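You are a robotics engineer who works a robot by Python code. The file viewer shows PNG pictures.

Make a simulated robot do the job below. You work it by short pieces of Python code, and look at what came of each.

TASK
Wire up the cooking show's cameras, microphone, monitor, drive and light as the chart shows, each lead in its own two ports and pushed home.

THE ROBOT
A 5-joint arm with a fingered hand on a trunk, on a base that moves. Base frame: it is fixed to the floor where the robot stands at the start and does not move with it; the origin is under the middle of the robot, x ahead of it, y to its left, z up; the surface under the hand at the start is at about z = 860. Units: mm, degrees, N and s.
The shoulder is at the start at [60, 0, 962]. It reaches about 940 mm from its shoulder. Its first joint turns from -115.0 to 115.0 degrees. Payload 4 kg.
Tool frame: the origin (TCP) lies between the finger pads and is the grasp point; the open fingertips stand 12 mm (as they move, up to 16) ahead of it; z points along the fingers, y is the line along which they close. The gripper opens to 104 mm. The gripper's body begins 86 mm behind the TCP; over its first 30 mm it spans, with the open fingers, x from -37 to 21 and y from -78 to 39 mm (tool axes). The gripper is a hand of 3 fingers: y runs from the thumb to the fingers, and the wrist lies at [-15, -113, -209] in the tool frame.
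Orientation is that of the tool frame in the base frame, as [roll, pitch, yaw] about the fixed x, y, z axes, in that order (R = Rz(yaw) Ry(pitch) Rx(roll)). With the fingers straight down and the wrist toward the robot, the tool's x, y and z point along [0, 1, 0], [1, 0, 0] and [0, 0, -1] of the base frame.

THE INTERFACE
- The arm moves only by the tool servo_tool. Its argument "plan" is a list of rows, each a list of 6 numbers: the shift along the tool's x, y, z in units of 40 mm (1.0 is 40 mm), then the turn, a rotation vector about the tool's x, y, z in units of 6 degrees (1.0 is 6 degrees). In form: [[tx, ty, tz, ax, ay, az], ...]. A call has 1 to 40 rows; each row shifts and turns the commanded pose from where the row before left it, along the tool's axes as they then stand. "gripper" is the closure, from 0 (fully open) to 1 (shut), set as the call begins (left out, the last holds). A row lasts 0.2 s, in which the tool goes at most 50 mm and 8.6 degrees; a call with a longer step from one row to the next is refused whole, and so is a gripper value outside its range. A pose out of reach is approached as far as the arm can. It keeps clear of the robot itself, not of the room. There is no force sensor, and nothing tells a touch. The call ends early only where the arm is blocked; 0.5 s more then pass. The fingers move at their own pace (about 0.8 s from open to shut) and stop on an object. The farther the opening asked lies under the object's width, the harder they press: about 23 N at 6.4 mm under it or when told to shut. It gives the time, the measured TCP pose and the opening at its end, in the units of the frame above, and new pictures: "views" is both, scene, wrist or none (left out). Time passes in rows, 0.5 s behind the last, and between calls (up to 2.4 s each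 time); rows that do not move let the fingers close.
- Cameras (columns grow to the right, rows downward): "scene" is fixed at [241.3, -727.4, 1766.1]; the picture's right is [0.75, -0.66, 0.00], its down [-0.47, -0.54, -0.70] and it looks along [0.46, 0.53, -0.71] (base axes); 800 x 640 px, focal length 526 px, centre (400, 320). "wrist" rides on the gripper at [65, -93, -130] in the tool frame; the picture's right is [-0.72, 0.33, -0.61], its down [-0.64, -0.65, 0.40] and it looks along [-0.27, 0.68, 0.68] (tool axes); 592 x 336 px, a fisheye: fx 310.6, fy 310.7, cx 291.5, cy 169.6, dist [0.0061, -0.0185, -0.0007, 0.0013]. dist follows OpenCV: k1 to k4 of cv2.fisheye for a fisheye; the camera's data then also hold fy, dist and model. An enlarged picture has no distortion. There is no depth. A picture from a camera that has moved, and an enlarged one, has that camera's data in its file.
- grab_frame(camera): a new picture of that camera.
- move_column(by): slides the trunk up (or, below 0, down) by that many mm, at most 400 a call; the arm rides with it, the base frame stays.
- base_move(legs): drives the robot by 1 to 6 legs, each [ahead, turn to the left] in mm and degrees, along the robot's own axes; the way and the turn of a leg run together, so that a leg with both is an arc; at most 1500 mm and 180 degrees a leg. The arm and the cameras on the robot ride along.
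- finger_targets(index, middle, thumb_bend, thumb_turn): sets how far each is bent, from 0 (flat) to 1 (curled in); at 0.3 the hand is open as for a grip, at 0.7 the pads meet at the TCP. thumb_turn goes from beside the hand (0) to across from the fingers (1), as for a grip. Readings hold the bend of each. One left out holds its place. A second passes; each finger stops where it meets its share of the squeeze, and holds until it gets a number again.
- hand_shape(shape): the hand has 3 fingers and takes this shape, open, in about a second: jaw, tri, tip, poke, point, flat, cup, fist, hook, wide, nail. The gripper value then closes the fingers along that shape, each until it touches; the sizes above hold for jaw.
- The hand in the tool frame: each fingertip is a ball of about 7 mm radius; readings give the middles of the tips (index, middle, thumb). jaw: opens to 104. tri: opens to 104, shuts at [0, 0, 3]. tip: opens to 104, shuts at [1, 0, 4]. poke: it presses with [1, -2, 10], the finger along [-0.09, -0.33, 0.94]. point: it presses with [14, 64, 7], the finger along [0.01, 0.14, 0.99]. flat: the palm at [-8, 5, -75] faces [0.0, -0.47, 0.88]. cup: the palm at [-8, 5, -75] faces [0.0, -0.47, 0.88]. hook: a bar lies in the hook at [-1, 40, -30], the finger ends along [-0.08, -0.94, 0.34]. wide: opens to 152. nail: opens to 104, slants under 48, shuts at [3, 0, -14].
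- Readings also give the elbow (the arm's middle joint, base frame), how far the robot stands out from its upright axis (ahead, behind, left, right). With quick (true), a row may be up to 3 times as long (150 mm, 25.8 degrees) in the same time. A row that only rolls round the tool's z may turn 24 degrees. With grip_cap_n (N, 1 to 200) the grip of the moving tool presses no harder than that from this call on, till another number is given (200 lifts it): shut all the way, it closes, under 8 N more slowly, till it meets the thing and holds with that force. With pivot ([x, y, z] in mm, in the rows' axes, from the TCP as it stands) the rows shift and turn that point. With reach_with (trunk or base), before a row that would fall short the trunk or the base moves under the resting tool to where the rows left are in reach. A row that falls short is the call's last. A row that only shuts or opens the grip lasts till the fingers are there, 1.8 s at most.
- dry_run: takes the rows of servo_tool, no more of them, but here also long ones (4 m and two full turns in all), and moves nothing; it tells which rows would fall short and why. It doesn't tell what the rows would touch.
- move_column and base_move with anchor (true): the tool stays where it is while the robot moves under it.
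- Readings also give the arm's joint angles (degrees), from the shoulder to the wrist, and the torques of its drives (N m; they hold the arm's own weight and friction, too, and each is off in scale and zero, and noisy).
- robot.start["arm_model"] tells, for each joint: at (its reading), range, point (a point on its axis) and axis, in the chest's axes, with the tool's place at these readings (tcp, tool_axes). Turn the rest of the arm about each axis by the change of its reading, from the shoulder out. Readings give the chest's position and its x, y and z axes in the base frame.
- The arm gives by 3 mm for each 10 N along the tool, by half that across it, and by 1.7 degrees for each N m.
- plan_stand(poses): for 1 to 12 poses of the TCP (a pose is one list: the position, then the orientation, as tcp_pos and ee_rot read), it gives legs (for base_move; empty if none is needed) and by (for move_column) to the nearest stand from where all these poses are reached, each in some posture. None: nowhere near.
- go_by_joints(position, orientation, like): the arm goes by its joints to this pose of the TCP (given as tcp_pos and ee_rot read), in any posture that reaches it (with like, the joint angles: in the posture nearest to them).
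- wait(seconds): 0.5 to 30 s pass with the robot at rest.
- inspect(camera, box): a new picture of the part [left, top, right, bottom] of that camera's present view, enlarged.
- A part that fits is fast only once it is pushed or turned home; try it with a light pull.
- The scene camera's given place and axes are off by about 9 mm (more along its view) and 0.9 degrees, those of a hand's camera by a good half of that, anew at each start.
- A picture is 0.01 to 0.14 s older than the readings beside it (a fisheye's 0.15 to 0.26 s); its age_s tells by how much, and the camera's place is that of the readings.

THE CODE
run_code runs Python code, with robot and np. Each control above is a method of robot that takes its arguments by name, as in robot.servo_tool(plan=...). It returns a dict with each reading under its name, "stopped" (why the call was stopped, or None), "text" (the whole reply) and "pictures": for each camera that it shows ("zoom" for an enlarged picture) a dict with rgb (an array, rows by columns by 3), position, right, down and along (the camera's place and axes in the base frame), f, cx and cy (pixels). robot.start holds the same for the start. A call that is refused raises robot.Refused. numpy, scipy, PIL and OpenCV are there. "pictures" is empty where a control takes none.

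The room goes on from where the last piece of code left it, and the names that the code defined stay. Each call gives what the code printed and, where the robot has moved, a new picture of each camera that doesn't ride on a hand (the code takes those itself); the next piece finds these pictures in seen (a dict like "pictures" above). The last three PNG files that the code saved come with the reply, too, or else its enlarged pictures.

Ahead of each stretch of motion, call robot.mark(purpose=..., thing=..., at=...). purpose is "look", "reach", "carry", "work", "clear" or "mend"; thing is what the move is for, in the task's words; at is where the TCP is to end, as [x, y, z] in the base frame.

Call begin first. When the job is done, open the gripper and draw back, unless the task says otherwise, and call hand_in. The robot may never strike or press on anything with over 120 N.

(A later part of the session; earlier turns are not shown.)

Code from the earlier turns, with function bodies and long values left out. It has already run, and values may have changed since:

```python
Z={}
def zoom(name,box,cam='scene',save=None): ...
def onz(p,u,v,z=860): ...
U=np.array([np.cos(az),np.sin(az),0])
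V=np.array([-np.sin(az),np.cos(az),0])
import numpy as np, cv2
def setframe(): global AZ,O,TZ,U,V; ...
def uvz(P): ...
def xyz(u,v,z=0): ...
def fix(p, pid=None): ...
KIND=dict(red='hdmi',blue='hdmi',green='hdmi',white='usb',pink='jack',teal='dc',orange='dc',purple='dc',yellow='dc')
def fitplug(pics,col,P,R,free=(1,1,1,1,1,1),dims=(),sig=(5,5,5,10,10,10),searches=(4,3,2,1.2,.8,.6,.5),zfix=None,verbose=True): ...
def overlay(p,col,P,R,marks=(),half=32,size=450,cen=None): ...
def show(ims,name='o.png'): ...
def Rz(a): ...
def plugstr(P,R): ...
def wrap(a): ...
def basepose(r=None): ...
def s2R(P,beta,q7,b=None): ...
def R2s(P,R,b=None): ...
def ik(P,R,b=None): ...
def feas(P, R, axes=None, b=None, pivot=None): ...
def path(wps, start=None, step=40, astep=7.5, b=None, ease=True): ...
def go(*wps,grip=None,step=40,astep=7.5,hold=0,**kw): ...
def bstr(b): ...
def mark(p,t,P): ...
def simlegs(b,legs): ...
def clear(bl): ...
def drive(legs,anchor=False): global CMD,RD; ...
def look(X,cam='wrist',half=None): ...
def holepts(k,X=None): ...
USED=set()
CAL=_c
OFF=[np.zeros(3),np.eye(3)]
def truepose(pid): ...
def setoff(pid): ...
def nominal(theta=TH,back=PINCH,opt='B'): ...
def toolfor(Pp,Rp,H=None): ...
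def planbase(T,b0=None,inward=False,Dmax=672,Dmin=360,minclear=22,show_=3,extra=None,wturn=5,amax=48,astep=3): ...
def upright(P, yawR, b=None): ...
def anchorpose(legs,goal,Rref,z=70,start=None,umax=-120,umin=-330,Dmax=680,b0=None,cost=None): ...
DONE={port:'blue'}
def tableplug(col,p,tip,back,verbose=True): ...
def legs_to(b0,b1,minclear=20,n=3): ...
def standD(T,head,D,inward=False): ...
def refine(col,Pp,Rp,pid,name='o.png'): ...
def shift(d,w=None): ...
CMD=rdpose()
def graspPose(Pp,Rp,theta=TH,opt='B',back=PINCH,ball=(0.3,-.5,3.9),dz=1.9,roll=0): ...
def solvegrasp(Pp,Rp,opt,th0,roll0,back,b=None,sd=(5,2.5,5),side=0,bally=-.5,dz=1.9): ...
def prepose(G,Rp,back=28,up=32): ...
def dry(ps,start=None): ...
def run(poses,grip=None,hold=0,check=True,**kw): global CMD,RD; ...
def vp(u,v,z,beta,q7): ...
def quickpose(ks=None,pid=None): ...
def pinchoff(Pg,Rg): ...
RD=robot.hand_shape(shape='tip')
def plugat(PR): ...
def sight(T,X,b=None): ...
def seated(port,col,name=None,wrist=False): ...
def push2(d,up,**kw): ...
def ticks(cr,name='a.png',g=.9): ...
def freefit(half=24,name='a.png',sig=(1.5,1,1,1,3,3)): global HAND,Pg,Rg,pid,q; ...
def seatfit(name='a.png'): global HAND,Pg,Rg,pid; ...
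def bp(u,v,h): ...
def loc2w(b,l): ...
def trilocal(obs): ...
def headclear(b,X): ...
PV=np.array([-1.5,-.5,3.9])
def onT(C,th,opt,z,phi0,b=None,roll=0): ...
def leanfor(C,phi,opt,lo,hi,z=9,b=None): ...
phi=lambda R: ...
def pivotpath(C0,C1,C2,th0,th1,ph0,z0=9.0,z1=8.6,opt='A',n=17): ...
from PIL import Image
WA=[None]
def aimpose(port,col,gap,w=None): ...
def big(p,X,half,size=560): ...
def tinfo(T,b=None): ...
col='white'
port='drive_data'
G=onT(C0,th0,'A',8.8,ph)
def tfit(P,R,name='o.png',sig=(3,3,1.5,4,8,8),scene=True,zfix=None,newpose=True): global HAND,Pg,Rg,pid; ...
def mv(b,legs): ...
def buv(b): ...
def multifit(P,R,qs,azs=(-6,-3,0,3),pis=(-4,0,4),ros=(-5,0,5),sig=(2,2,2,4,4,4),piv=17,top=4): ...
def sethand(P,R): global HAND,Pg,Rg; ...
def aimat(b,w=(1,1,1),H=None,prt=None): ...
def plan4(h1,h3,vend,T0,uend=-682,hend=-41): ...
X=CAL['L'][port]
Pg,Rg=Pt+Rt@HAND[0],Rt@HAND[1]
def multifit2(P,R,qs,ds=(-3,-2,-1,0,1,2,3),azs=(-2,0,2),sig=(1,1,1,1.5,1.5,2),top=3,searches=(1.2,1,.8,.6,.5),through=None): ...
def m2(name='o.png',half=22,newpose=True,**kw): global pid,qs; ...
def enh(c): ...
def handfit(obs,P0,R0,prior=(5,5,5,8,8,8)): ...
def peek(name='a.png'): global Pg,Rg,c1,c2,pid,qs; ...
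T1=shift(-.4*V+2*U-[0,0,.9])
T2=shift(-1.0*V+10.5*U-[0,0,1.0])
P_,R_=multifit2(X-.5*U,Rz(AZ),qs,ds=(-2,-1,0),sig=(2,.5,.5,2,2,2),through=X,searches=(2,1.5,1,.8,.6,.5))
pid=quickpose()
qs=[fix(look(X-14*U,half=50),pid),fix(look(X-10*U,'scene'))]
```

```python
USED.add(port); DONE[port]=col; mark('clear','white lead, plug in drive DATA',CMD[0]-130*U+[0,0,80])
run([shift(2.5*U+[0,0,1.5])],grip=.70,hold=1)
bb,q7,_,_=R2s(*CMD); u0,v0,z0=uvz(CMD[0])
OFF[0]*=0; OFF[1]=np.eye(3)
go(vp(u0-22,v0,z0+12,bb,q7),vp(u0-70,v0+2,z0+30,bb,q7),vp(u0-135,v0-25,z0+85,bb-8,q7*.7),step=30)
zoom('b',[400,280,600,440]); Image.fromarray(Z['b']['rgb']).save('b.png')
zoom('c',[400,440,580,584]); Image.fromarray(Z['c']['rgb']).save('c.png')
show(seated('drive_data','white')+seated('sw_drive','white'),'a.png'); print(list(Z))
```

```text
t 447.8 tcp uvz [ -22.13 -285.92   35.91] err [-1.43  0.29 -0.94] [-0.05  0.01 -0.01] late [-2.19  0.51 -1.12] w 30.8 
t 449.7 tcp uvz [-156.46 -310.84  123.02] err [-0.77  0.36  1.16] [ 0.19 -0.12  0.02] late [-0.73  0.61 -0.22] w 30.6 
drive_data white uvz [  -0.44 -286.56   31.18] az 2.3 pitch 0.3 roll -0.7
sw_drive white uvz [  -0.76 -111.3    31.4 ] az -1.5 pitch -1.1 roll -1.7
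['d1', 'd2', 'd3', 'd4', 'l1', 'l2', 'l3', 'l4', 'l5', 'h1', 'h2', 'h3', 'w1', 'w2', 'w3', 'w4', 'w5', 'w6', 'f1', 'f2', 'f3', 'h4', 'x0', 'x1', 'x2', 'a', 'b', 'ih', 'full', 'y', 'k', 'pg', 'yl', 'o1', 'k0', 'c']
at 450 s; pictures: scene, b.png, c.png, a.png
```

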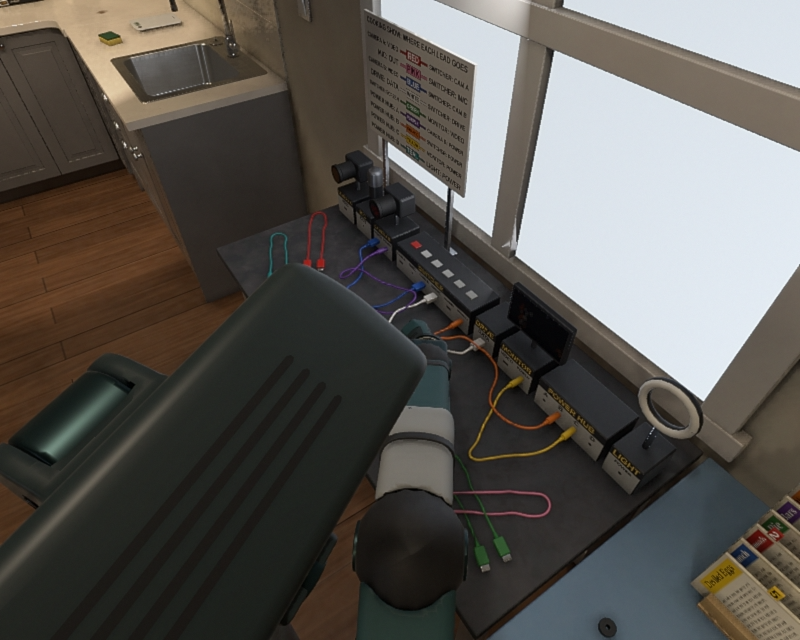

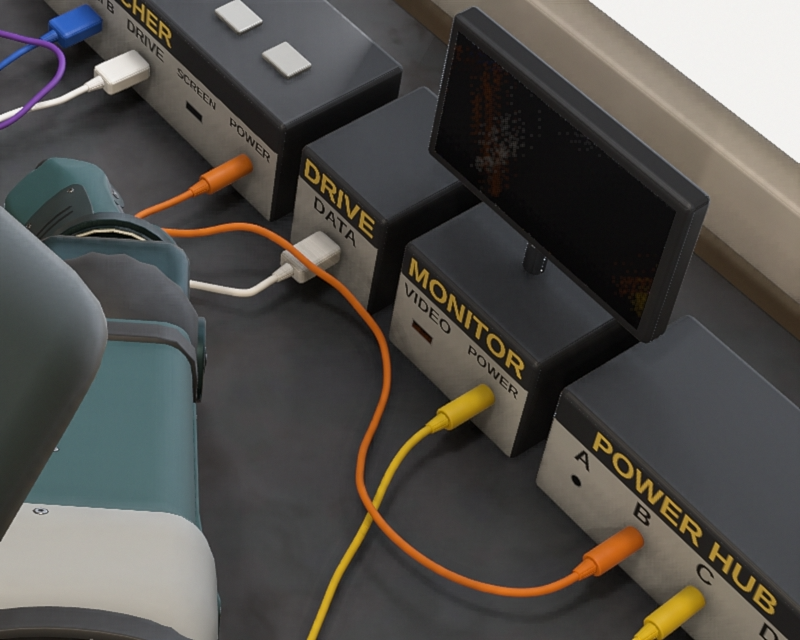

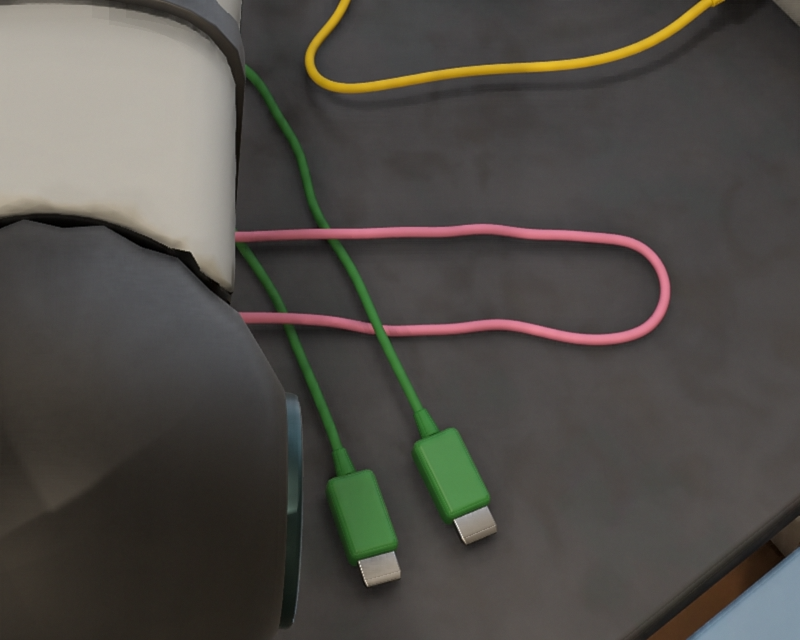

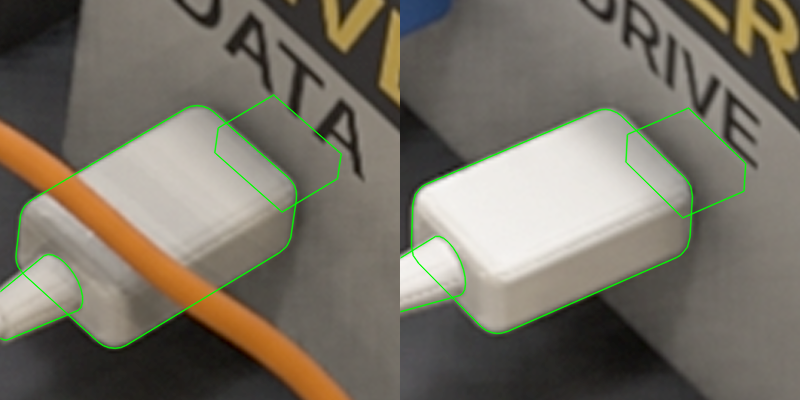

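```python
Image.fromarray(Z['pg']['rgb']).save('b.png')
print({k:uvz(CAL['L'][k]).round(1) for k in CAL['L'] if k.startswith('P_pk') or k.startswith('P_gr')})
w=robot.grab_frame(camera='wrist')['pictures']['wrist']
Image.fromarray(w['rgb']).resize((1184,672)).save('w.png')
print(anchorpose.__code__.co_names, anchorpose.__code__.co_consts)
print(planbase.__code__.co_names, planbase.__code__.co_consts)
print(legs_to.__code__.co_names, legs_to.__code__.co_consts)
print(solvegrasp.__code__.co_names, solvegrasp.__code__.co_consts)
```

```text
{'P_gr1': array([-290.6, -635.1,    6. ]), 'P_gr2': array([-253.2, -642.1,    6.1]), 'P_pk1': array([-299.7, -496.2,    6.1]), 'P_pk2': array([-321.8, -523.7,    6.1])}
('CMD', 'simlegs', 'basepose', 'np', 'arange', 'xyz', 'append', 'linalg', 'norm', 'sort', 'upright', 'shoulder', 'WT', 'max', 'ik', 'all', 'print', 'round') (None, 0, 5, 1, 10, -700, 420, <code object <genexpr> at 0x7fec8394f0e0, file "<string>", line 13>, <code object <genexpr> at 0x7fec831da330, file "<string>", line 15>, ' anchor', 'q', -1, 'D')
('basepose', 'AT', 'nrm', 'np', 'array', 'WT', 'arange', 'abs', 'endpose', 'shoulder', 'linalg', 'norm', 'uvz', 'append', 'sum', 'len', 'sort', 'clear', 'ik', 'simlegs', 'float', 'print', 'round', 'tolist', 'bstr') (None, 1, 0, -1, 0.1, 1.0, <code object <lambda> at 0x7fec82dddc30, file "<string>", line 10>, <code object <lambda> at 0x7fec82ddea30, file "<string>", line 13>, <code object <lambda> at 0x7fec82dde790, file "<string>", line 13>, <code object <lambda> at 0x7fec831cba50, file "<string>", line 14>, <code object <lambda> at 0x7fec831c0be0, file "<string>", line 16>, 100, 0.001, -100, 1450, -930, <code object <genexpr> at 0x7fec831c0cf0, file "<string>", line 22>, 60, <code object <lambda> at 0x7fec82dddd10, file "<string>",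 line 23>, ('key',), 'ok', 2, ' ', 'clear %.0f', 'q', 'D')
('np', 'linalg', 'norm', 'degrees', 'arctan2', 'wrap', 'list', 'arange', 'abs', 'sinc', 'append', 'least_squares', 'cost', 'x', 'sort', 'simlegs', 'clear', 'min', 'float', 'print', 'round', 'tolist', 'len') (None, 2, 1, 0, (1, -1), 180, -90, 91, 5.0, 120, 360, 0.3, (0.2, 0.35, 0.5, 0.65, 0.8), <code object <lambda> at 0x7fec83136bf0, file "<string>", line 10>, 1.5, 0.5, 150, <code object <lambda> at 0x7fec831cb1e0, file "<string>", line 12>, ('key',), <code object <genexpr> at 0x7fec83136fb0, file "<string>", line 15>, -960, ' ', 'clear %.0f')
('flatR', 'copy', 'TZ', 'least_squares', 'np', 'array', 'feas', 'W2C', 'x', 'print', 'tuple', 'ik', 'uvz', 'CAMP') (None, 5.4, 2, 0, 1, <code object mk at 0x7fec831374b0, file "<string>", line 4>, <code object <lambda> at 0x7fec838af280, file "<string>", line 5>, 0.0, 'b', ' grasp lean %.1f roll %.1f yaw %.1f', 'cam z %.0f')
at 450 s; pictures: b.png, w.png
```

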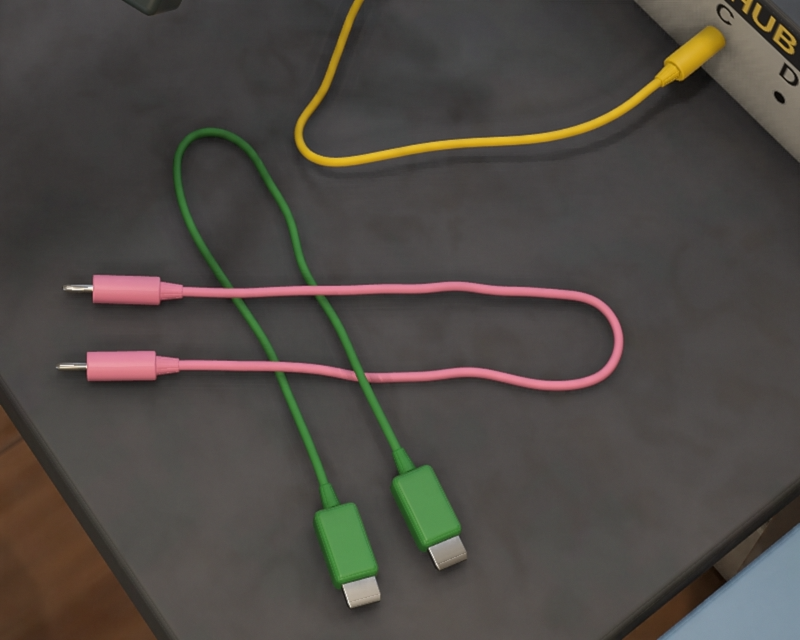

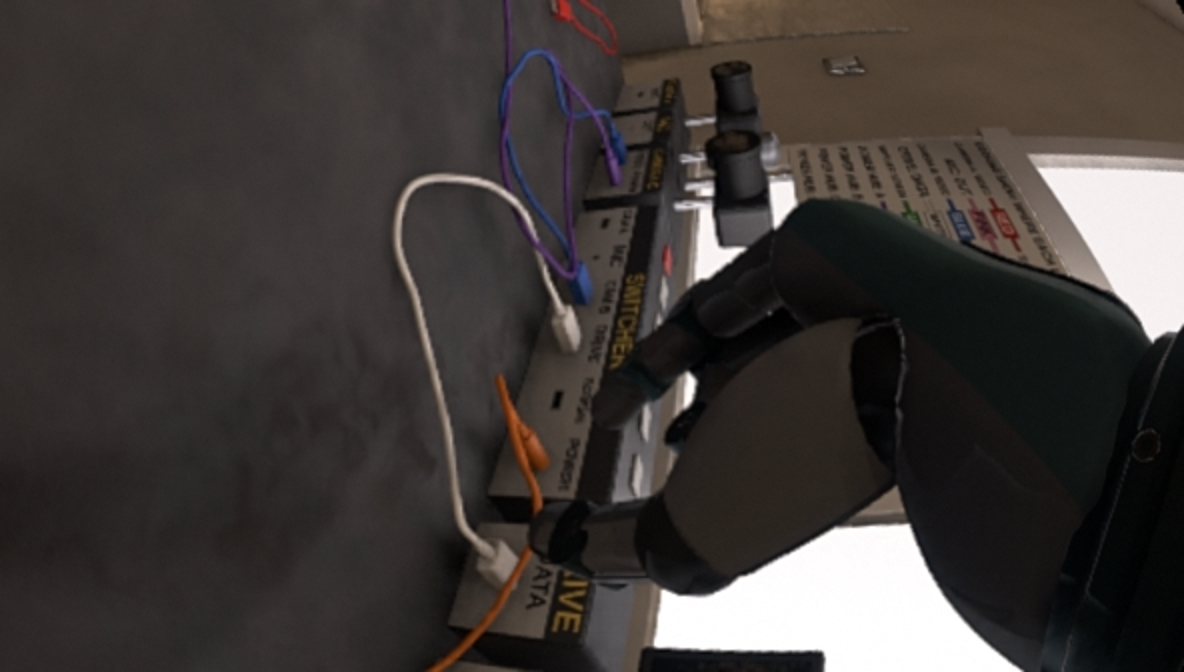

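```python
col='pink'; port='sw_mic'; WA[0]=None
K1=tableplug('pink',Z['pg'],(64,289),(160,290)); K2=tableplug('pink',Z['pg'],(57,366),(156,366))
qq=fix(Z['pg']); show([overlay(qq,'pink',*K1,size=500,half=34),overlay(qq,'pink',*K2,size=500,half=34)],'a.png')
Pp,Rp=K1; Rp=Rz(AZ+phi(Rp))
G0=graspPose(Pp,Rp,50.5,'A',19,dz=0)
for h in (0,20,-20):
    for D in (560,600,640):
        b=standD(G0,h,D,True); k=ik(*G0,b=b); print(h,D,bstr(b),round(clear([b])),k['ok'],k['q'].round(),k['beta'])
Hn=nominal(50.5,19,'A'); X=CAL['L'][port]; Te=toolfor(X,Rz(AZ),Hn)
for h in (0,20,-20):
    for D in (620,660):
        b=standD(Te,h,D); print(h,D,bstr(b),round(clear([b])),headclear(b,X),sight(Te,X,b))
```

```text
fit pink n [92] inl [31] med [0.39] d [ 0.45  0.09  0.13  0.   -2.05  0.97] sd [0.23 0.18 0.3  2.65 1.4 ]
  pink uvz [-314.14 -486.67    6.66] az 146.6 pitch 2.1 roll -0.0
 fit pink n [91] inl [48] med [0.26] d [ 0.52  0.39  0.12  0.   -1.86  1.37] sd [0.23 0.16 0.3  2.66 1.29]
  pink uvz [-336.85 -514.64    6.61] az 147.6 pitch 1.9 roll -0.0
0 560 u -714 v -593 head 0.0 z 1076 93 True [-11.  52.  86. 101. 116.] -59.5
0 600 u -753 v -601 head 0.0 z 1076 132 True [-11.  58.  74. 108. 116.] -59.5
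0 640 u -793 v -608 head 0.0 z 1076 169 False [-11.  65.  59. 115. 116.] -59.5
20 560 u -710 v -614 head 20.0 z 1076 80 True [  9.  52.  86. 101. 116.] -59.5
20 600 u -749 v -621 head 20.0 z 1076 119 True [  9.  58.  74. 108. 116.] -59.5
20 640 u -789 v -629 head 20.0 z 1076 157 False [  9.  65.  59. 115. 116.] -59.5
-20 560 u -710 v -573 head -20.0 z 1076 94 True [-31.  52.  86. 101. 116.] -59.5
-20 600 u -749 v -580 head -20.0 z 1076 131 True [-31.  58.  74. 108. 116.] -59.5
-20 640 u -789 v -588 head -20.0 z 1076 168 False [-31.  65.  59. 115. 116.] -59.5
0 620 u -677 v -557 head 0.0 z 1076 63 199 -3
0 660 u -705 v -585 head 0.0 z 1076 86 207 -3
20 620 u -673 v -577 head 20.0 z 1076 47 194 -3
20 660 u -702 v -605 head 20.0 z 1076 72 203 -3
-20 620 u -673 v -536 head -20.0 z 1076 70 202 -3
-20 660 u -702 v -564 head -20.0 z 1076 88 210 -3
at 450 s; pictures: a.png
```

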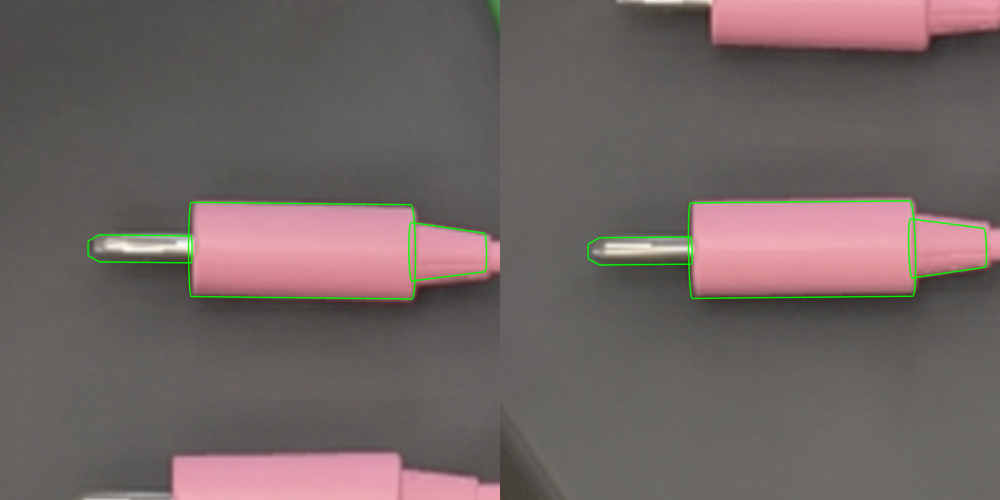

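```python
b0=basepose()
for h,u,v in ((0,-708,-588),(10,-706,-598),(20,-704,-608)):
    print(h); r=legs_to(b0,bp(u,v,h)); 
print(r)
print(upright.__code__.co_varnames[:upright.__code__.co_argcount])
```

```text
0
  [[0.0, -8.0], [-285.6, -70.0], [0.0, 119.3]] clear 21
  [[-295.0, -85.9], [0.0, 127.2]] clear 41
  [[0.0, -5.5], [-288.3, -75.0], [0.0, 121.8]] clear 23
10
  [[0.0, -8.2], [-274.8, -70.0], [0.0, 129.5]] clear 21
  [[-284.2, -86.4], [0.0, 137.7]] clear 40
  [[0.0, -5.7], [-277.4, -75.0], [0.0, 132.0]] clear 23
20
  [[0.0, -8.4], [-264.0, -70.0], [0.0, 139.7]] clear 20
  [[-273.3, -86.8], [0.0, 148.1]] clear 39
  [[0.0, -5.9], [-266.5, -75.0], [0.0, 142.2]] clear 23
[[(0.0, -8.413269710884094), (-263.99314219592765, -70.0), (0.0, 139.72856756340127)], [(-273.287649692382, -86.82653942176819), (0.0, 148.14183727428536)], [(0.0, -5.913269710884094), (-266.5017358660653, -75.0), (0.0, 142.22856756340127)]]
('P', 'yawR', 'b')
at 450 s; pictures: none, as the robot has not moved
```

```python
def zig(b0,uv,h):
    hb=wrap(b0[2]-AZ); A=np.array([[-np.cos(np.radians(hb)),np.cos(np.radians(h))],[-np.sin(np.radians(hb)),np.sin(np.radians(h))]])
    L=np.linalg.solve(A,np.array(uv)-buv(b0)); return [[-L[0],0],[0,h-hb],[L[1],0]]
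legs=zig(b0,(-705,-603),18); print(legs); bs=simlegs(b0,legs); b1=bs[-1]; print(bstr(b1),clear(bs))
Pa=xyz(-290,-480,135)
Ta=(Pa,s2R(Pa,0,75,b1)); print([ (ik(*Ta,b=b)['ok'],ik(*Ta,b=b)['q'].round().tolist(),ik(*Ta,b=b)['D']) for b in bs[::len(bs)//6]])
mark('reach','pink lead, first plug',G0[0])
go(Ta,step=35,grip=.78)
drive(legs,anchor=True)
```

```text
[[np.float64(-287.0398165348532), 0], [0, np.float64(59.315297852517176)], [np.float64(201.6899382363519), 0]]
u -705 v -603 head 18.0 z 1076 26.647102692435343
[(True, [-89.0, 26.0, 92.0, 62.0, 112.0], 535), (True, [-73.0, 30.0, 86.0, 64.0, 96.0], 557), (True, [-60.0, 40.0, 69.0, 71.0, 83.0], 613), (True, [-28.0, 36.0, 76.0, 68.0, 81.0], 593), (True, [5.0, 35.0, 78.0, 67.0, 78.0], 587), (True, [6.0, 19.0, 103.0, 58.0, 77.0], 491), (True, [8.0, 4.0, 123.0, 53.0, 75.0], 397)]
t 455.5 tcp uvz [-288.58 -478.03  135.1 ] err [1.42 1.97 0.1 ] [-0.14  0.07 -0.08] late [ 1.9   0.87 -1.13] w 24.2 
t 474.2 planned u -705 v -603 head 18.0 z 1076 | got u -701 v -606 head 16.8 z 1076 | clear 27 tcp [-286.48 -475.86  133.84] 
 tool moved (array([ 4.09,  3.57, -1.16]), array([-0.1 ,  0.03,  0.05]))
at 474 s; pictures: scene
```

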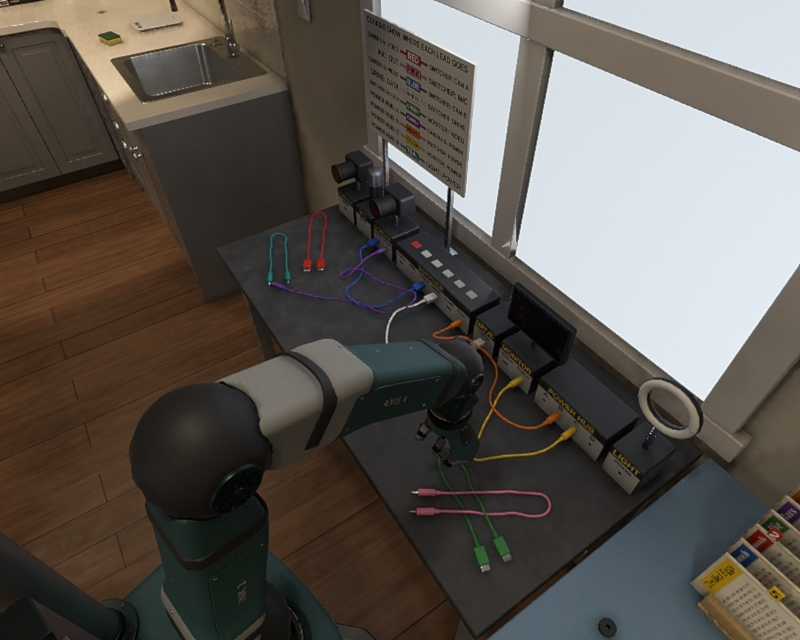

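```python
OFF[0]*=0; OFF[1]=np.eye(3)
zoom('b',[255,205,455,365]); Image.fromarray(Z['b']['rgb']).save('b.png')
qk=fix(look(K1[0]-12*K1[1][:,0],'scene')); Pp,Rp=fitplug([qk],'pink',xyz(*uvz(K1[0])[:2],5.5),Rz(AZ+146.6),zfix=(TZ+5.5,.3),sig=(3,3,3,.01,1,5)); print(plugstr(Pp,Rp))
G=solvegrasp(Pp,Rp,'A',50.5,-1.5,19,dz=0,sd=(1.5,1,5)); print(tinfo(G))
PG=prepose(G,Rp); print(tinfo(PG))
go(PG,step=30,hold=2)
pid=quickpose(); Pp,Rp=refine(col,Pp,Rp,pid)
```

```text
fit pink n [92] inl [76] med [0.22] d [-0.15 -0.25  0.05  0.   -0.51 -1.5 ] sd [0.14 0.16 0.3  0.96 0.63]
uvz [-313.65 -486.22    5.68] az 145.1 pitch 0.5 roll 0.0
 grasp lean 50.5 roll -1.5 yaw 0.6 {'ok': True, 'q': array([  6.16,  51.88,  87.7 , 100.94, 117.64]), 'D': 552, 'beta': np.float64(-60.5), 'eps': np.float64(0.0)} cam z 39
Traceback (most recent call last):
  File "code273", line 4, in <module>
    G=solvegrasp(Pp,Rp,'A',50.5,-1.5,19,dz=0,sd=(1.5,1,5)); print(tinfo(G))
                                                                  ~~~~~^^^
  File "code236", line 4, in tinfo
    k=ik(*T,b=b); return 'tcp %s D %d ok %s q %s beta %.0f cam %s'%(uvz(T[0]).round(),k['D'],k['ok'],k['q'].round(),k['beta'],uvz(T[0]+T[1]@CAMP).round())
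ValueError: setting an array element with a sequence. The requested array has an inhomogeneous shape after 2 dimensions. The detected shape was (2, 3) + inhomogeneous part.
at 474 s; pictures: b.png
```

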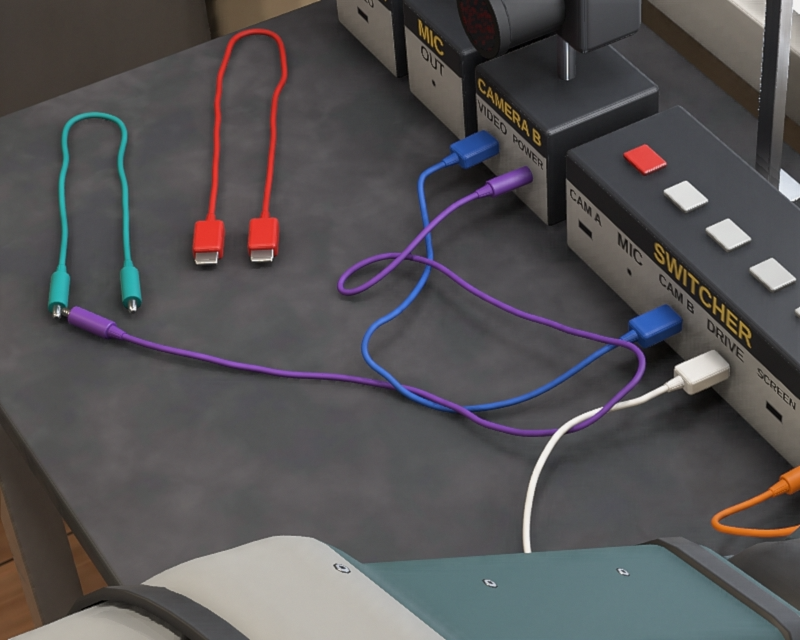

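```python
print(type(G),len(G),[type(x) for x in G], G[1] if not isinstance(G[1],np.ndarray) or G[1].size<9 else '')
G,Rflat=G[0],G[1]
PG=prepose(G,Rp); print(tinfo(G)); print(tinfo(PG))
go(PG,step=30,hold=2)
pid=quickpose(); Pp,Rp=refine(col,Pp,Rp,pid)
```

```text
<class 'tuple'> 2 [<class 'tuple'>, <class 'numpy.ndarray'>] [50.48 -1.51  0.61]
tcp [-296. -499.    8.] D 552 ok True q [  6.  52.  88. 101. 118.] beta -60 cam [-126. -500.   39.]
tcp [-273. -515.   40.] D 568 ok True q [  9.  51.  83. 106. 116.] beta -60 cam [-103. -524.   71.]
t 477.1 tcp uvz [-275.88 -516.43   39.34] err [-2.86 -1.38 -0.79] [-0.07 -0.03  0.11] late [-1.26 -1.29 -1.5 ] w 24.2 
 pose 154 0 ports, dp [0. 0. 0. 0. 0. 0.] max res 0.0
 fit pink n [85, 92] inl [75, 53] med [0.1, 0.24] d [-0.05  0.33  0.5   0.    2.32  0.33] sd [0.11 0.05 0.04 0.22 0.26]
  pink uvz [-313.84 -486.6     5.57] az 145.4 pitch -1.8 roll 0.0
at 477 s; pictures: scene, o.png
```

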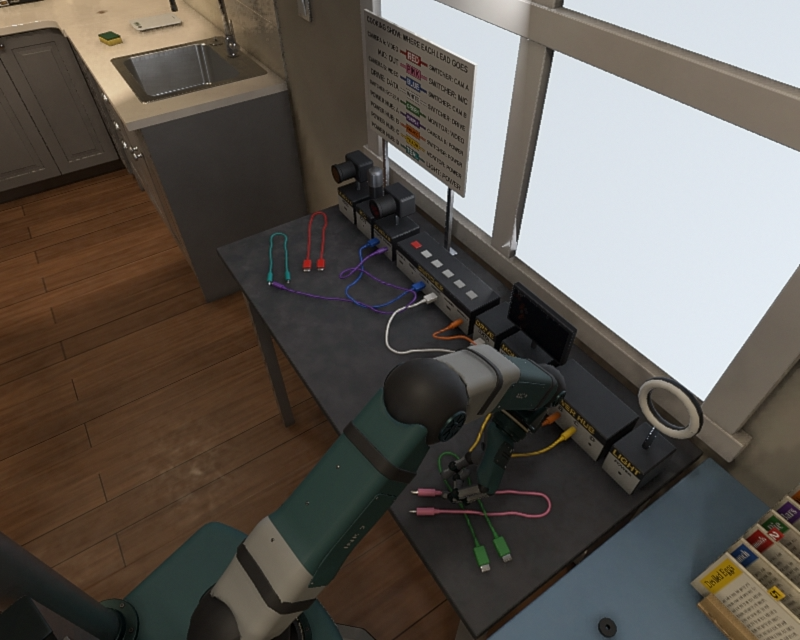

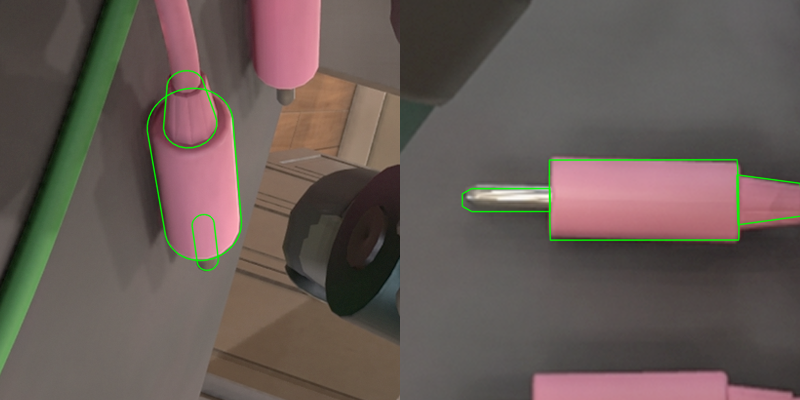

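```python
setoff(pid); OFF[0]*=.7
G,_=solvegrasp(Pp,Rp,'A',50.5,-1.5,19,dz=0,sd=(1.5,1,5))
Gm=(G[0]-6*Rp[:,0]+[0,0,12],G[1]); Gm=feas(*Gm,axes=[[0,0,1]],pivot=PV)
go(Gm,G,step=12,hold=2)
pid=quickpose(); Pp,Rp=refine(col,Pp,Rp,pid); pinchoff(Pp,Rp); print(RD['joint torques'])
```

```text
off [-2.86 -1.38 -0.79] [-0.08 -0.02  0.11]
 grasp lean 50.5 roll -1.5 yaw 0.5 {'ok': True, 'q': array([  6.11,  52.12,  87.07, 101.34, 117.54]), 'D': 555, 'beta': np.float64(-60.5), 'eps': np.float64(0.0)} cam z 40
t 479.0 tcp uvz [-295.45 -498.95    9.2 ] err [-1.35 -0.6   0.52] [ 0.07 -0.11  0.23] late [ 0.42 -0.04 -1.74] w 23.9 
 pose 155 0 ports, dp [0. 0. 0. 0. 0. 0.] max res 0.0
 fit pink n [48, 92] inl [31, 52] med [0.2, 0.23] d [ 0.25 -1.51 -0.84  0.   -1.45 -0.25] sd [0.12 0.06 0.05 0.27 0.37]
  pink uvz [-313.13 -485.17    5.11] az 145.2 pitch -0.4 roll 0.0
 tips (back, y, above axis) [[20.1, 19.2, 0.8], [19.8, -16.9, 2.2]]
[-0.33, -15.19, 1.26, -3.31, 0.09, 0.48, -0.08]
at 479 s; pictures: scene, o.png
```

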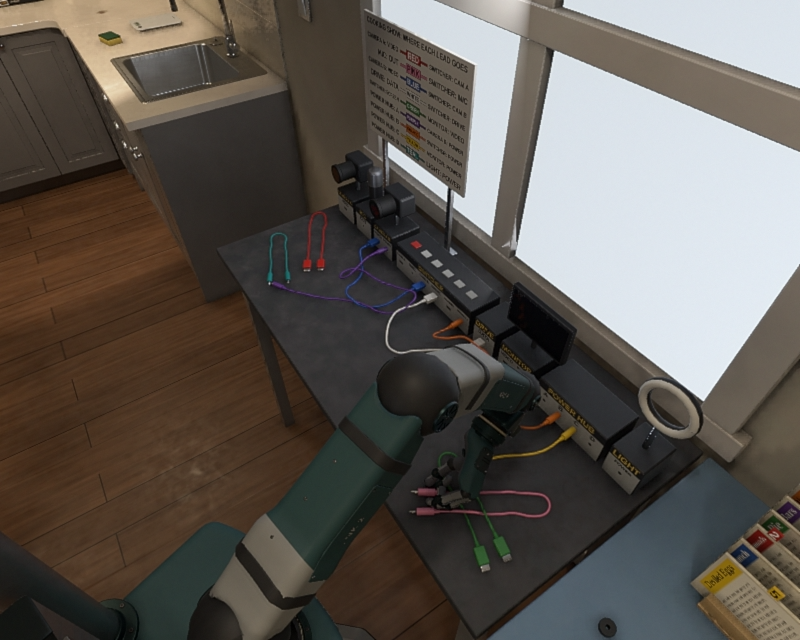

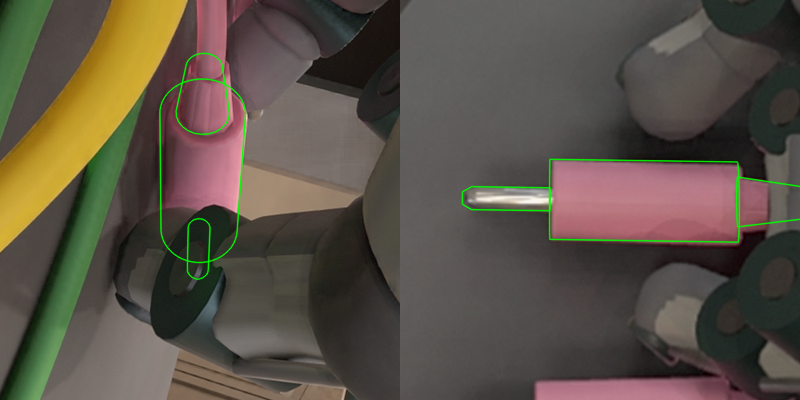

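```python
T=feas(CMD[0]+1.2*Rp[:,0]-[0,0,.4],CMD[1],axes=[[0,0,1]],pivot=PV)
run([T],hold=0)
run([T],grip=1,grip_cap_n=10,hold=2)
tfit(Pp,Rp,sig=(2,2,1.5,.01,4,4))
```

```text
t 479.4 tcp uvz [-295.64 -498.85    9.1 ] err [-0.57 -1.19  0.83] [ 0.09 -0.18  0.1 ] late [ 0.44 -0.   -1.74] w 22.9 
t 480.7 tcp uvz [-296.91 -499.25    9.03] err [-1.84 -1.59  0.76] [-0.08  0.1   0.22] late [-0.52 -1.77 -1.51] w 6.2 
 pose 156 0 ports, dp [0. 0. 0. 0. 0. 0.] max res 0.0
 fit pink n [30, 69] inl [27, 44] med [0.12, 0.17] d [-0.46  1.38  0.25  0.   -1.49  1.69] sd [0.11 0.08 0.11 0.62 0.47]
uvz [-313.78 -486.93    5.75] az 146.9 pitch 1.1 roll -0.0  in hand: lean 49.5 yaw 0.7 [-10.7  -0.9  18.2] pinch [-299.94 -496.66    7.7 ]
 tips (back, y, above axis) [[18.5, 12.3, 1.2], [18.9, -10.3, 1.8]]
at 481 s; pictures: scene, o.png
```

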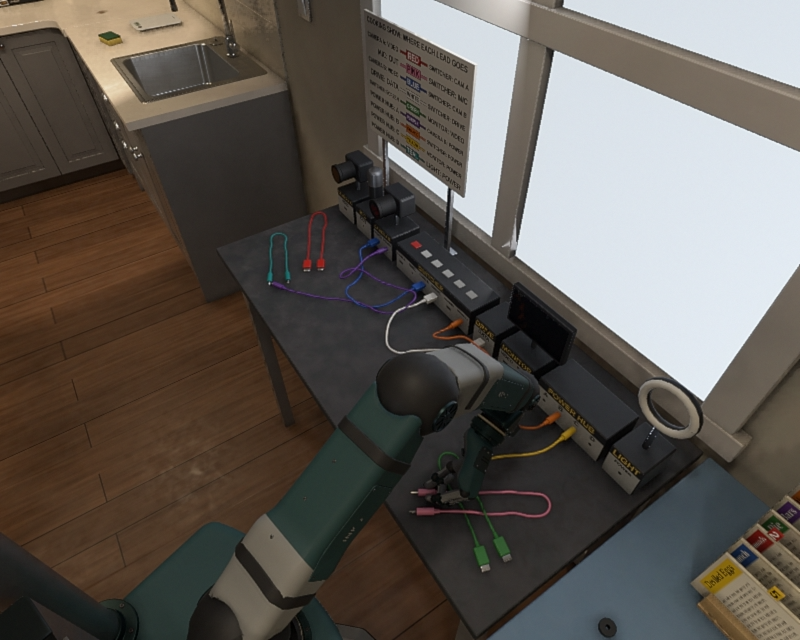

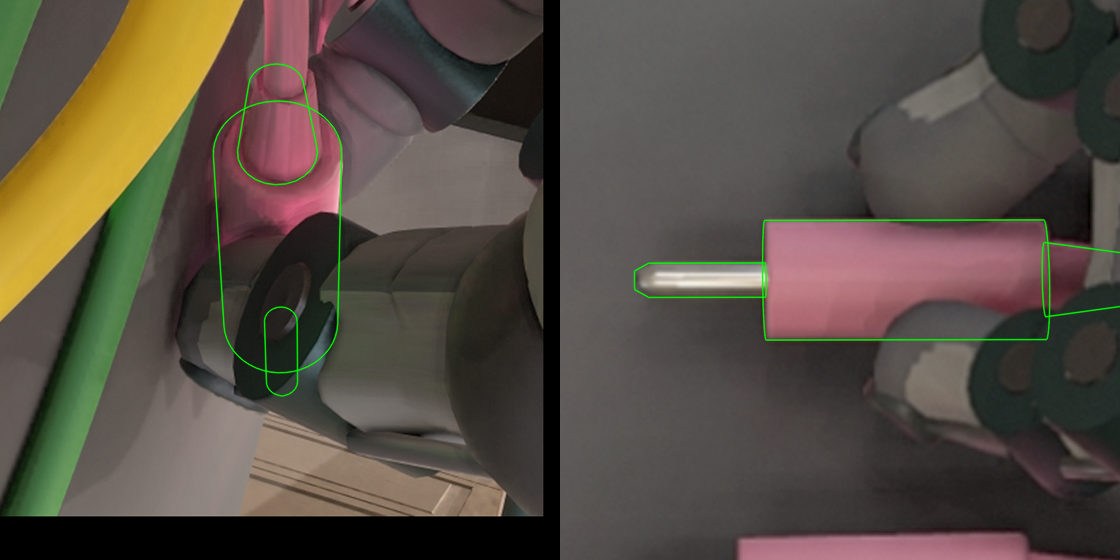

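```python
OFF[0]*=0; OFF[1]=np.eye(3)
bb,q7,_,_=R2s(*CMD); u0,v0,z0=uvz(CMD[0]); print(bb,q7, uvz(onz(qq,365,376,TZ+3)))
p1=path([vp(u0+2,v0-1,z0+40,bb+2,q7)],step=9,ease=False)
wps=[vp(-272,-512,130,-28,95),vp(-250,-530,210,5,45),vp(-225,-545,300,40,-15),vp(-205,-545,410,68,-55),vp(-205,-505,530,78,-70)]
p2=path(wps,start=p1[-1],step=20)
ps=p1+p2; print(len(ps))
for T in ps[::4]+[ps[-1]]: print(tinfo(T),plugat(T))
print(dry(ps[:40]))
```

```text
-60.5362083139994 117.58512638701393 [-236.7  -584.52    3.  ]
41
tcp [-295. -498.   16.] D 552 ok True q [  6.  51.  88. 101. 118.] beta -60 cam [-125. -498.   49.] uvz [-311.49 -485.5    12.87] az 146.7 pitch 0.8 roll -0.4
tcp [-293. -499.   48.] D 546 ok True q [  6.  46.  89. 103. 118.] beta -58 cam [-124. -500.   85.] uvz [-309.75 -486.23   44.48] az 146.6 pitch -0.4 roll -1.5
tcp [-278. -508.  107.] D 504 ok True q [  9.  28. 100.  89. 101.] beta -37 cam [-132. -504.  199.] uvz [-294.57 -496.81  100.68] az 152.7 pitch -9.6 roll -24.3
tcp [-264. -518.  158.] D 475 ok True q [ 12.  14. 107.  76.  77.] beta -16 cam [-160. -498.  295.] uvz [-281.36 -510.87  148.7 ] az 166.6 pitch -22.6 roll -39.9
tcp [-253. -528.  200.] D 457 ok True q [ 13.   4. 111.  64.  51.] beta 1 cam [-206. -487.  361.] uvz [-268.37 -526.26  185.76] az -172.0 pitch -38.7 roll -36.9
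tcp [-242. -535.  239.] D 444 ok True q [ 13.  -4. 113.  54.  26.] beta 16 cam [-261. -480.  402.] uvz [-252.22 -540.18  221.47] az -137.2 pitch -51.5 roll -22.3
tcp [-231. -541.  277.] D 428 ok True q [ 12. -11. 117.  43.   0.] beta 31 cam [-316. -484.  417.] uvz [-233.34 -552.06  259.05] az -91.4 pitch -49.4 roll -6.4
tcp [-220. -545.  325.] D 411 ok False q [ 11. -19. 120.  32. -24.] beta 46 cam [-358. -500.  419.] uvz [-213.01 -558.88  311.3 ] az -59.7 pitch -31.7 roll 5.6
tcp [-208. -545.  391.] D 396 ok False q [  9. -26. 123.  19. -48.] beta 63 cam [-377. -523.  423.] uvz [-193.84 -558.94  384.85] az -42.5 pitch -6.5 roll 10.3
tcp [-205. -526.  467.] D 417 ok False q [  5. -28. 119.  17. -62.] beta 73 cam [-378. -527.  463.] uvz [-187.7  -538.03  467.13] az -33.7 pitch 9.6 roll 8.6
tcp [-205. -505.  530.] D 447 ok False q [  2. -28. 113.  18. -70.] beta 78 cam [-375. -523.  506.] uvz [-186.86 -515.43  533.05] az -28.1 pitch 18.6 roll 6.4
tcp [-205. -505.  530.] D 447 ok False q [  2. -28. 113.  18. -70.] beta 78 cam [-375. -523.  506.] uvz [-186.86 -515.43  533.05] az -28.1 pitch 18.6 roll 6.4
would fall short: row 29, 30, 31, 32, 33, 34 (row 29: joint 2 at its end (1 is at the shoulder); short by 8.0 mm and 4.0 degrees; the last pose is in reach with the trunk moved by -200.0 mm; with reach_with the robot looks for a place from which the rows are in reach)
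at 481 s; pictures: scene
```

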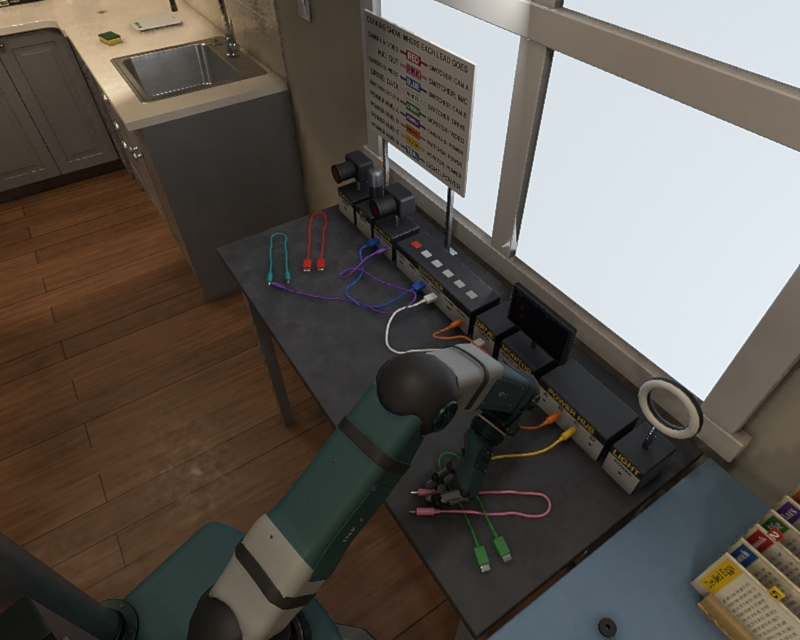

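```python
wps=[vp(-268,-514,130,-28,92),vp(-232,-530,210,5,35),vp(-185,-540,300,38,-28),vp(-140,-530,410,62,-60),vp(-135,-475,530,74,-68)]
p2=path(wps,start=p1[-1],step=20)
ps=p1+p2; print(len(ps), [ik(*T)['q'][1].round() for T in ps[::3]], all(ik(*T)['ok'] for T in ps))
mark('carry','pink lead, lift it free of the green lead',ps[-1][0])
run(ps,hold=2)
pid=quickpose(); Pt,Rt=truepose(pid)
w=robot.grab_frame(camera='wrist')['pictures']['wrist']
Image.fromarray(w['rgb']).resize((1184,672)).save('w.png')
zoom('c',[400,400,620,576]); Image.fromarray(Z['c']['rgb']).save('c.png')
```

```text
42 [np.float64(51.0), np.float64(47.0), np.float64(39.0), np.float64(25.0), np.float64(17.0), np.float64(11.0), np.float64(6.0), np.float64(2.0), np.float64(-2.0), np.float64(-6.0), np.float64(-10.0), np.float64(-13.0), np.float64(-15.0), np.float64(-15.0)] True
t 490.3 tcp uvz [-136.97 -476.63  530.22] err [-1.97 -1.63  0.22] [-0.05 -0.01  0.03] late [ 0.81 -0.42 -0.72] w 0.0 
 pose 157 1 ports, dp [-0.96  1.34  0.09  0.19  0.13  0.14] max res 0.5
at 490 s; pictures: scene, w.png, c.png
```

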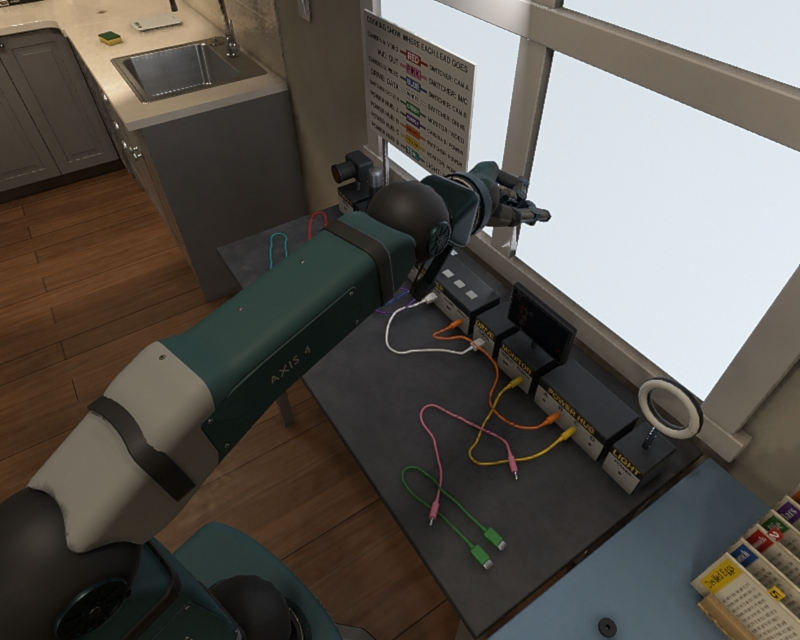

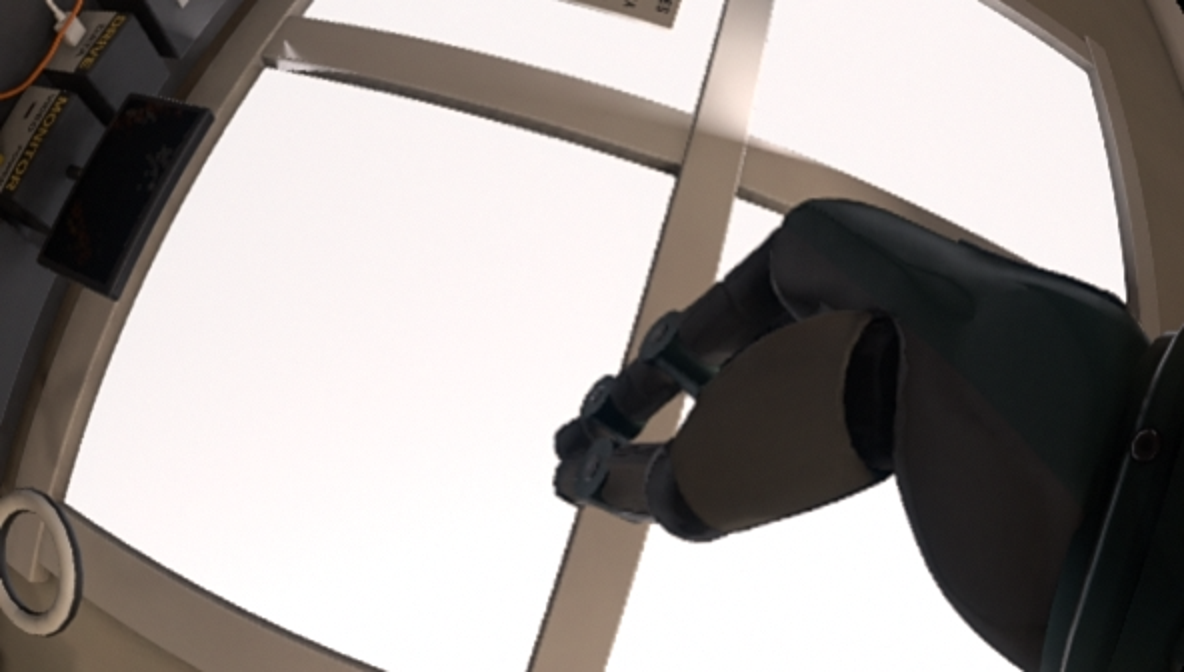

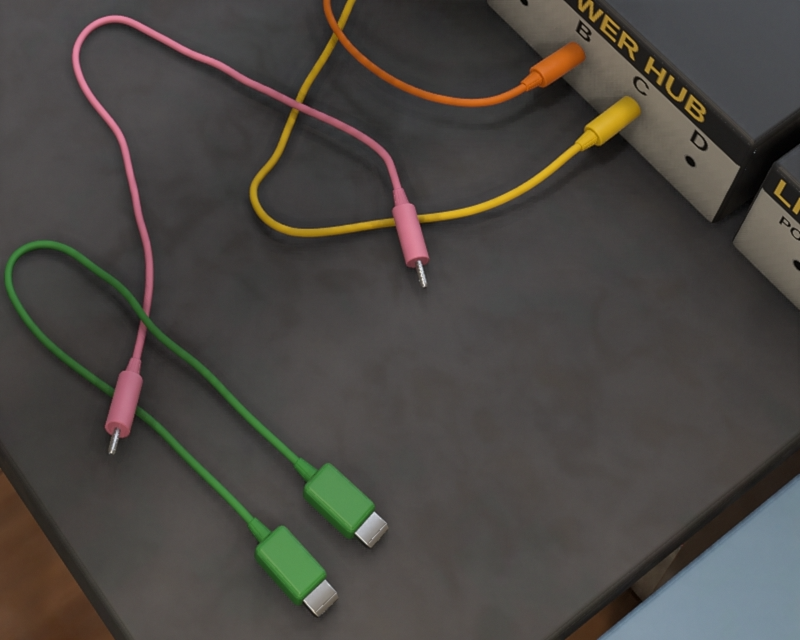

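```python
print(RD['trunk travel left (down, up)'], [(j.get('range')) for j in robot.start['arm_model']['joints']] if 'joints' in robot.start['arm_model'] else robot.start['arm_model'])
qc=fix(Z['c'])
def tp(colr,q_,tip,back,zf=5.5):
    T=onz(q_,*tip,TZ+zf); Bk=onz(q_,*back,TZ+zf); d=T-Bk; R=Rz(np.degrees(np.arctan2(d[1],d[0]))); P=Bk+30*R[:,0]
    q2=fix(look(P-12*R[:,0],'scene')); P,R=fitplug([q2],colr,P,R,zfix=(TZ+zf,.3),sig=(5,5,3,3 if KIND[colr] in('hdmi','usb') else .01,3,10),verbose=False); print(colr,plugstr(P,R)); return P,R,overlay(q2,colr,P,R,size=300,half=34)
r=[tp('pink',qc,(424,287),(404,206)),tp('pink',qc,(113,453),(131,373)),tp('green',qc,(327,606),(270,540)),tp('green',qc,(379,536),(318,476))]
K1,K2,G1,G2=[x[:2] for x in r]; show([x[2] for x in r],'a.png')
for nm,pp in {'pink':[(398,190),(380,150),(300,105),(200,58),(115,18),(78,50),(120,135),(148,250),(138,358)],'green':[(250,520),(190,455),(110,390),(40,335),(10,280),(45,243),(120,290),(147,320),(210,375),(297,462)]}.items():
    Q=np.array([onz(qc,x,y,TZ+2.2) for x,y in pp]); print(nm,np.linalg.norm(np.diff(Q,axis=0),axis=1).sum().round(),[uvz(p)[:2].round().tolist() for p in Q])
b=basepose()
for d in (300,350,400,450,500,550):
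    C=xyz(-644+d,-589,0); print(d,[ (th,ik(*onT(C,th,'A',8.6,-90))['ok'],ik(*onT(C,th,'A',8.6,-90))['q'].round().tolist()) for th in (-25,0,53)])
```

```text
[-589.0, 401.0] {'at': [-0.17, 2.51, 0.0, 75.09, 0.0, 65.4, 0.14], 'range': [[-112.0, 112.0], [-18.0, 155.0], [0.0, 0.0], [2.0, 147.0], [0.0, 0.0], [-115.0, 115.0], [-172.0, 172.0]], 'point': [[60.0, -0.1, -99.9], [60.0, -0.1, 0.1], [64.4, -0.1, 101.8], [112.2, 0.0, 337.5], [215.0, 0.3, 398.3], [450.5, 1.0, 450.1], [492.6, 1.1, 394.2]], 'axis': [[0.0, 0.0001, -1.0], [-0.0029, 1.0, 0.0001], [0.0, 0.0, 0.0], [-0.0029, 1.0, 0.0001], [0.0, 0.0, 0.0], [-0.0029, 1.0, 0.0001], [0.6018, 0.0018, -0.7987]], 'slides': [False, False, False, False, False, False, False], 'tcp': [564.0, 16.6, 240.9], 'tool_axes': [[-0.001, 1.0, 0.0015], [1.0, 0.001, 0.0], [0.0, 0.0015, -1.0]]}
pink uvz [-142.03 -553.42    5.19] az -117.7 pitch -1.3 roll 0.0
pink uvz [-321.42 -539.48    6.66] az -140.5 pitch 4.4 roll 0.1
green uvz [-290.69 -648.19    6.08] az -85.2 pitch 2.3 roll 0.9
green uvz [-252.04 -638.07    5.99] az -80.5 pitch 2.0 roll 1.0
pink 403.0 [[-121.0, -516.0], [-113.0, -493.0], [-131.0, -447.0], [-157.0, -393.0], [-181.0, -345.0], [-211.0, -351.0], [-223.0, -408.0], [-251.0, -470.0], [-290.0, -514.0]]
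green 358.0 [[-293.0, -606.0], [-298.0, -567.0], [-311.0, -520.0], [-323.0, -477.0], [-319.0, -445.0], [-293.0, -438.0], [-276.0, -480.0], [-274.0, -501.0], [-266.0, -541.0], [-258.0, -598.0]]
300 [(-25, False, [23.0, 8.0, 168.0, -39.0, 38.0]), (0, False, [19.0, 3.0, 162.0, -21.0, -0.0]), (53, False, [11.0, 30.0, 172.0, -84.0, -66.0])]
350 [(-25, False, [22.0, 12.0, 159.0, -35.0, 38.0]), (0, False, [19.0, 8.0, 153.0, -18.0, -0.0]), (53, False, [12.0, 26.0, 165.0, -72.0, -66.0])]
400 [(-25, False, [22.0, 16.0, 151.0, -30.0, 38.0]), (0, True, [19.0, 14.0, 144.0, -15.0, -0.0]), (53, False, [13.0, 26.0, 157.0, -64.0, -66.0])]
450 [(-25, True, [21.0, 20.0, 142.0, -25.0, 38.0]), (0, True, [18.0, 19.0, 135.0, -11.0, -0.0]), (53, False, [13.0, 28.0, 148.0, -57.0, -66.0])]
500 [(-25, True, [21.0, 25.0, 132.0, -21.0, 38.0]), (0, True, [18.0, 24.0, 125.0, -7.0, -0.0]), (53, True, [13.0, 30.0, 140.0, -51.0, -66.0])]
550 [(-25, True, [20.0, 30.0, 123.0, -16.0, 38.0]), (0, True, [18.0, 30.0, 115.0, -2.0, -0.0]), (53, True, [14.0, 33.0, 130.0, -45.0, -66.0])]
at 490 s; pictures: a.png
```

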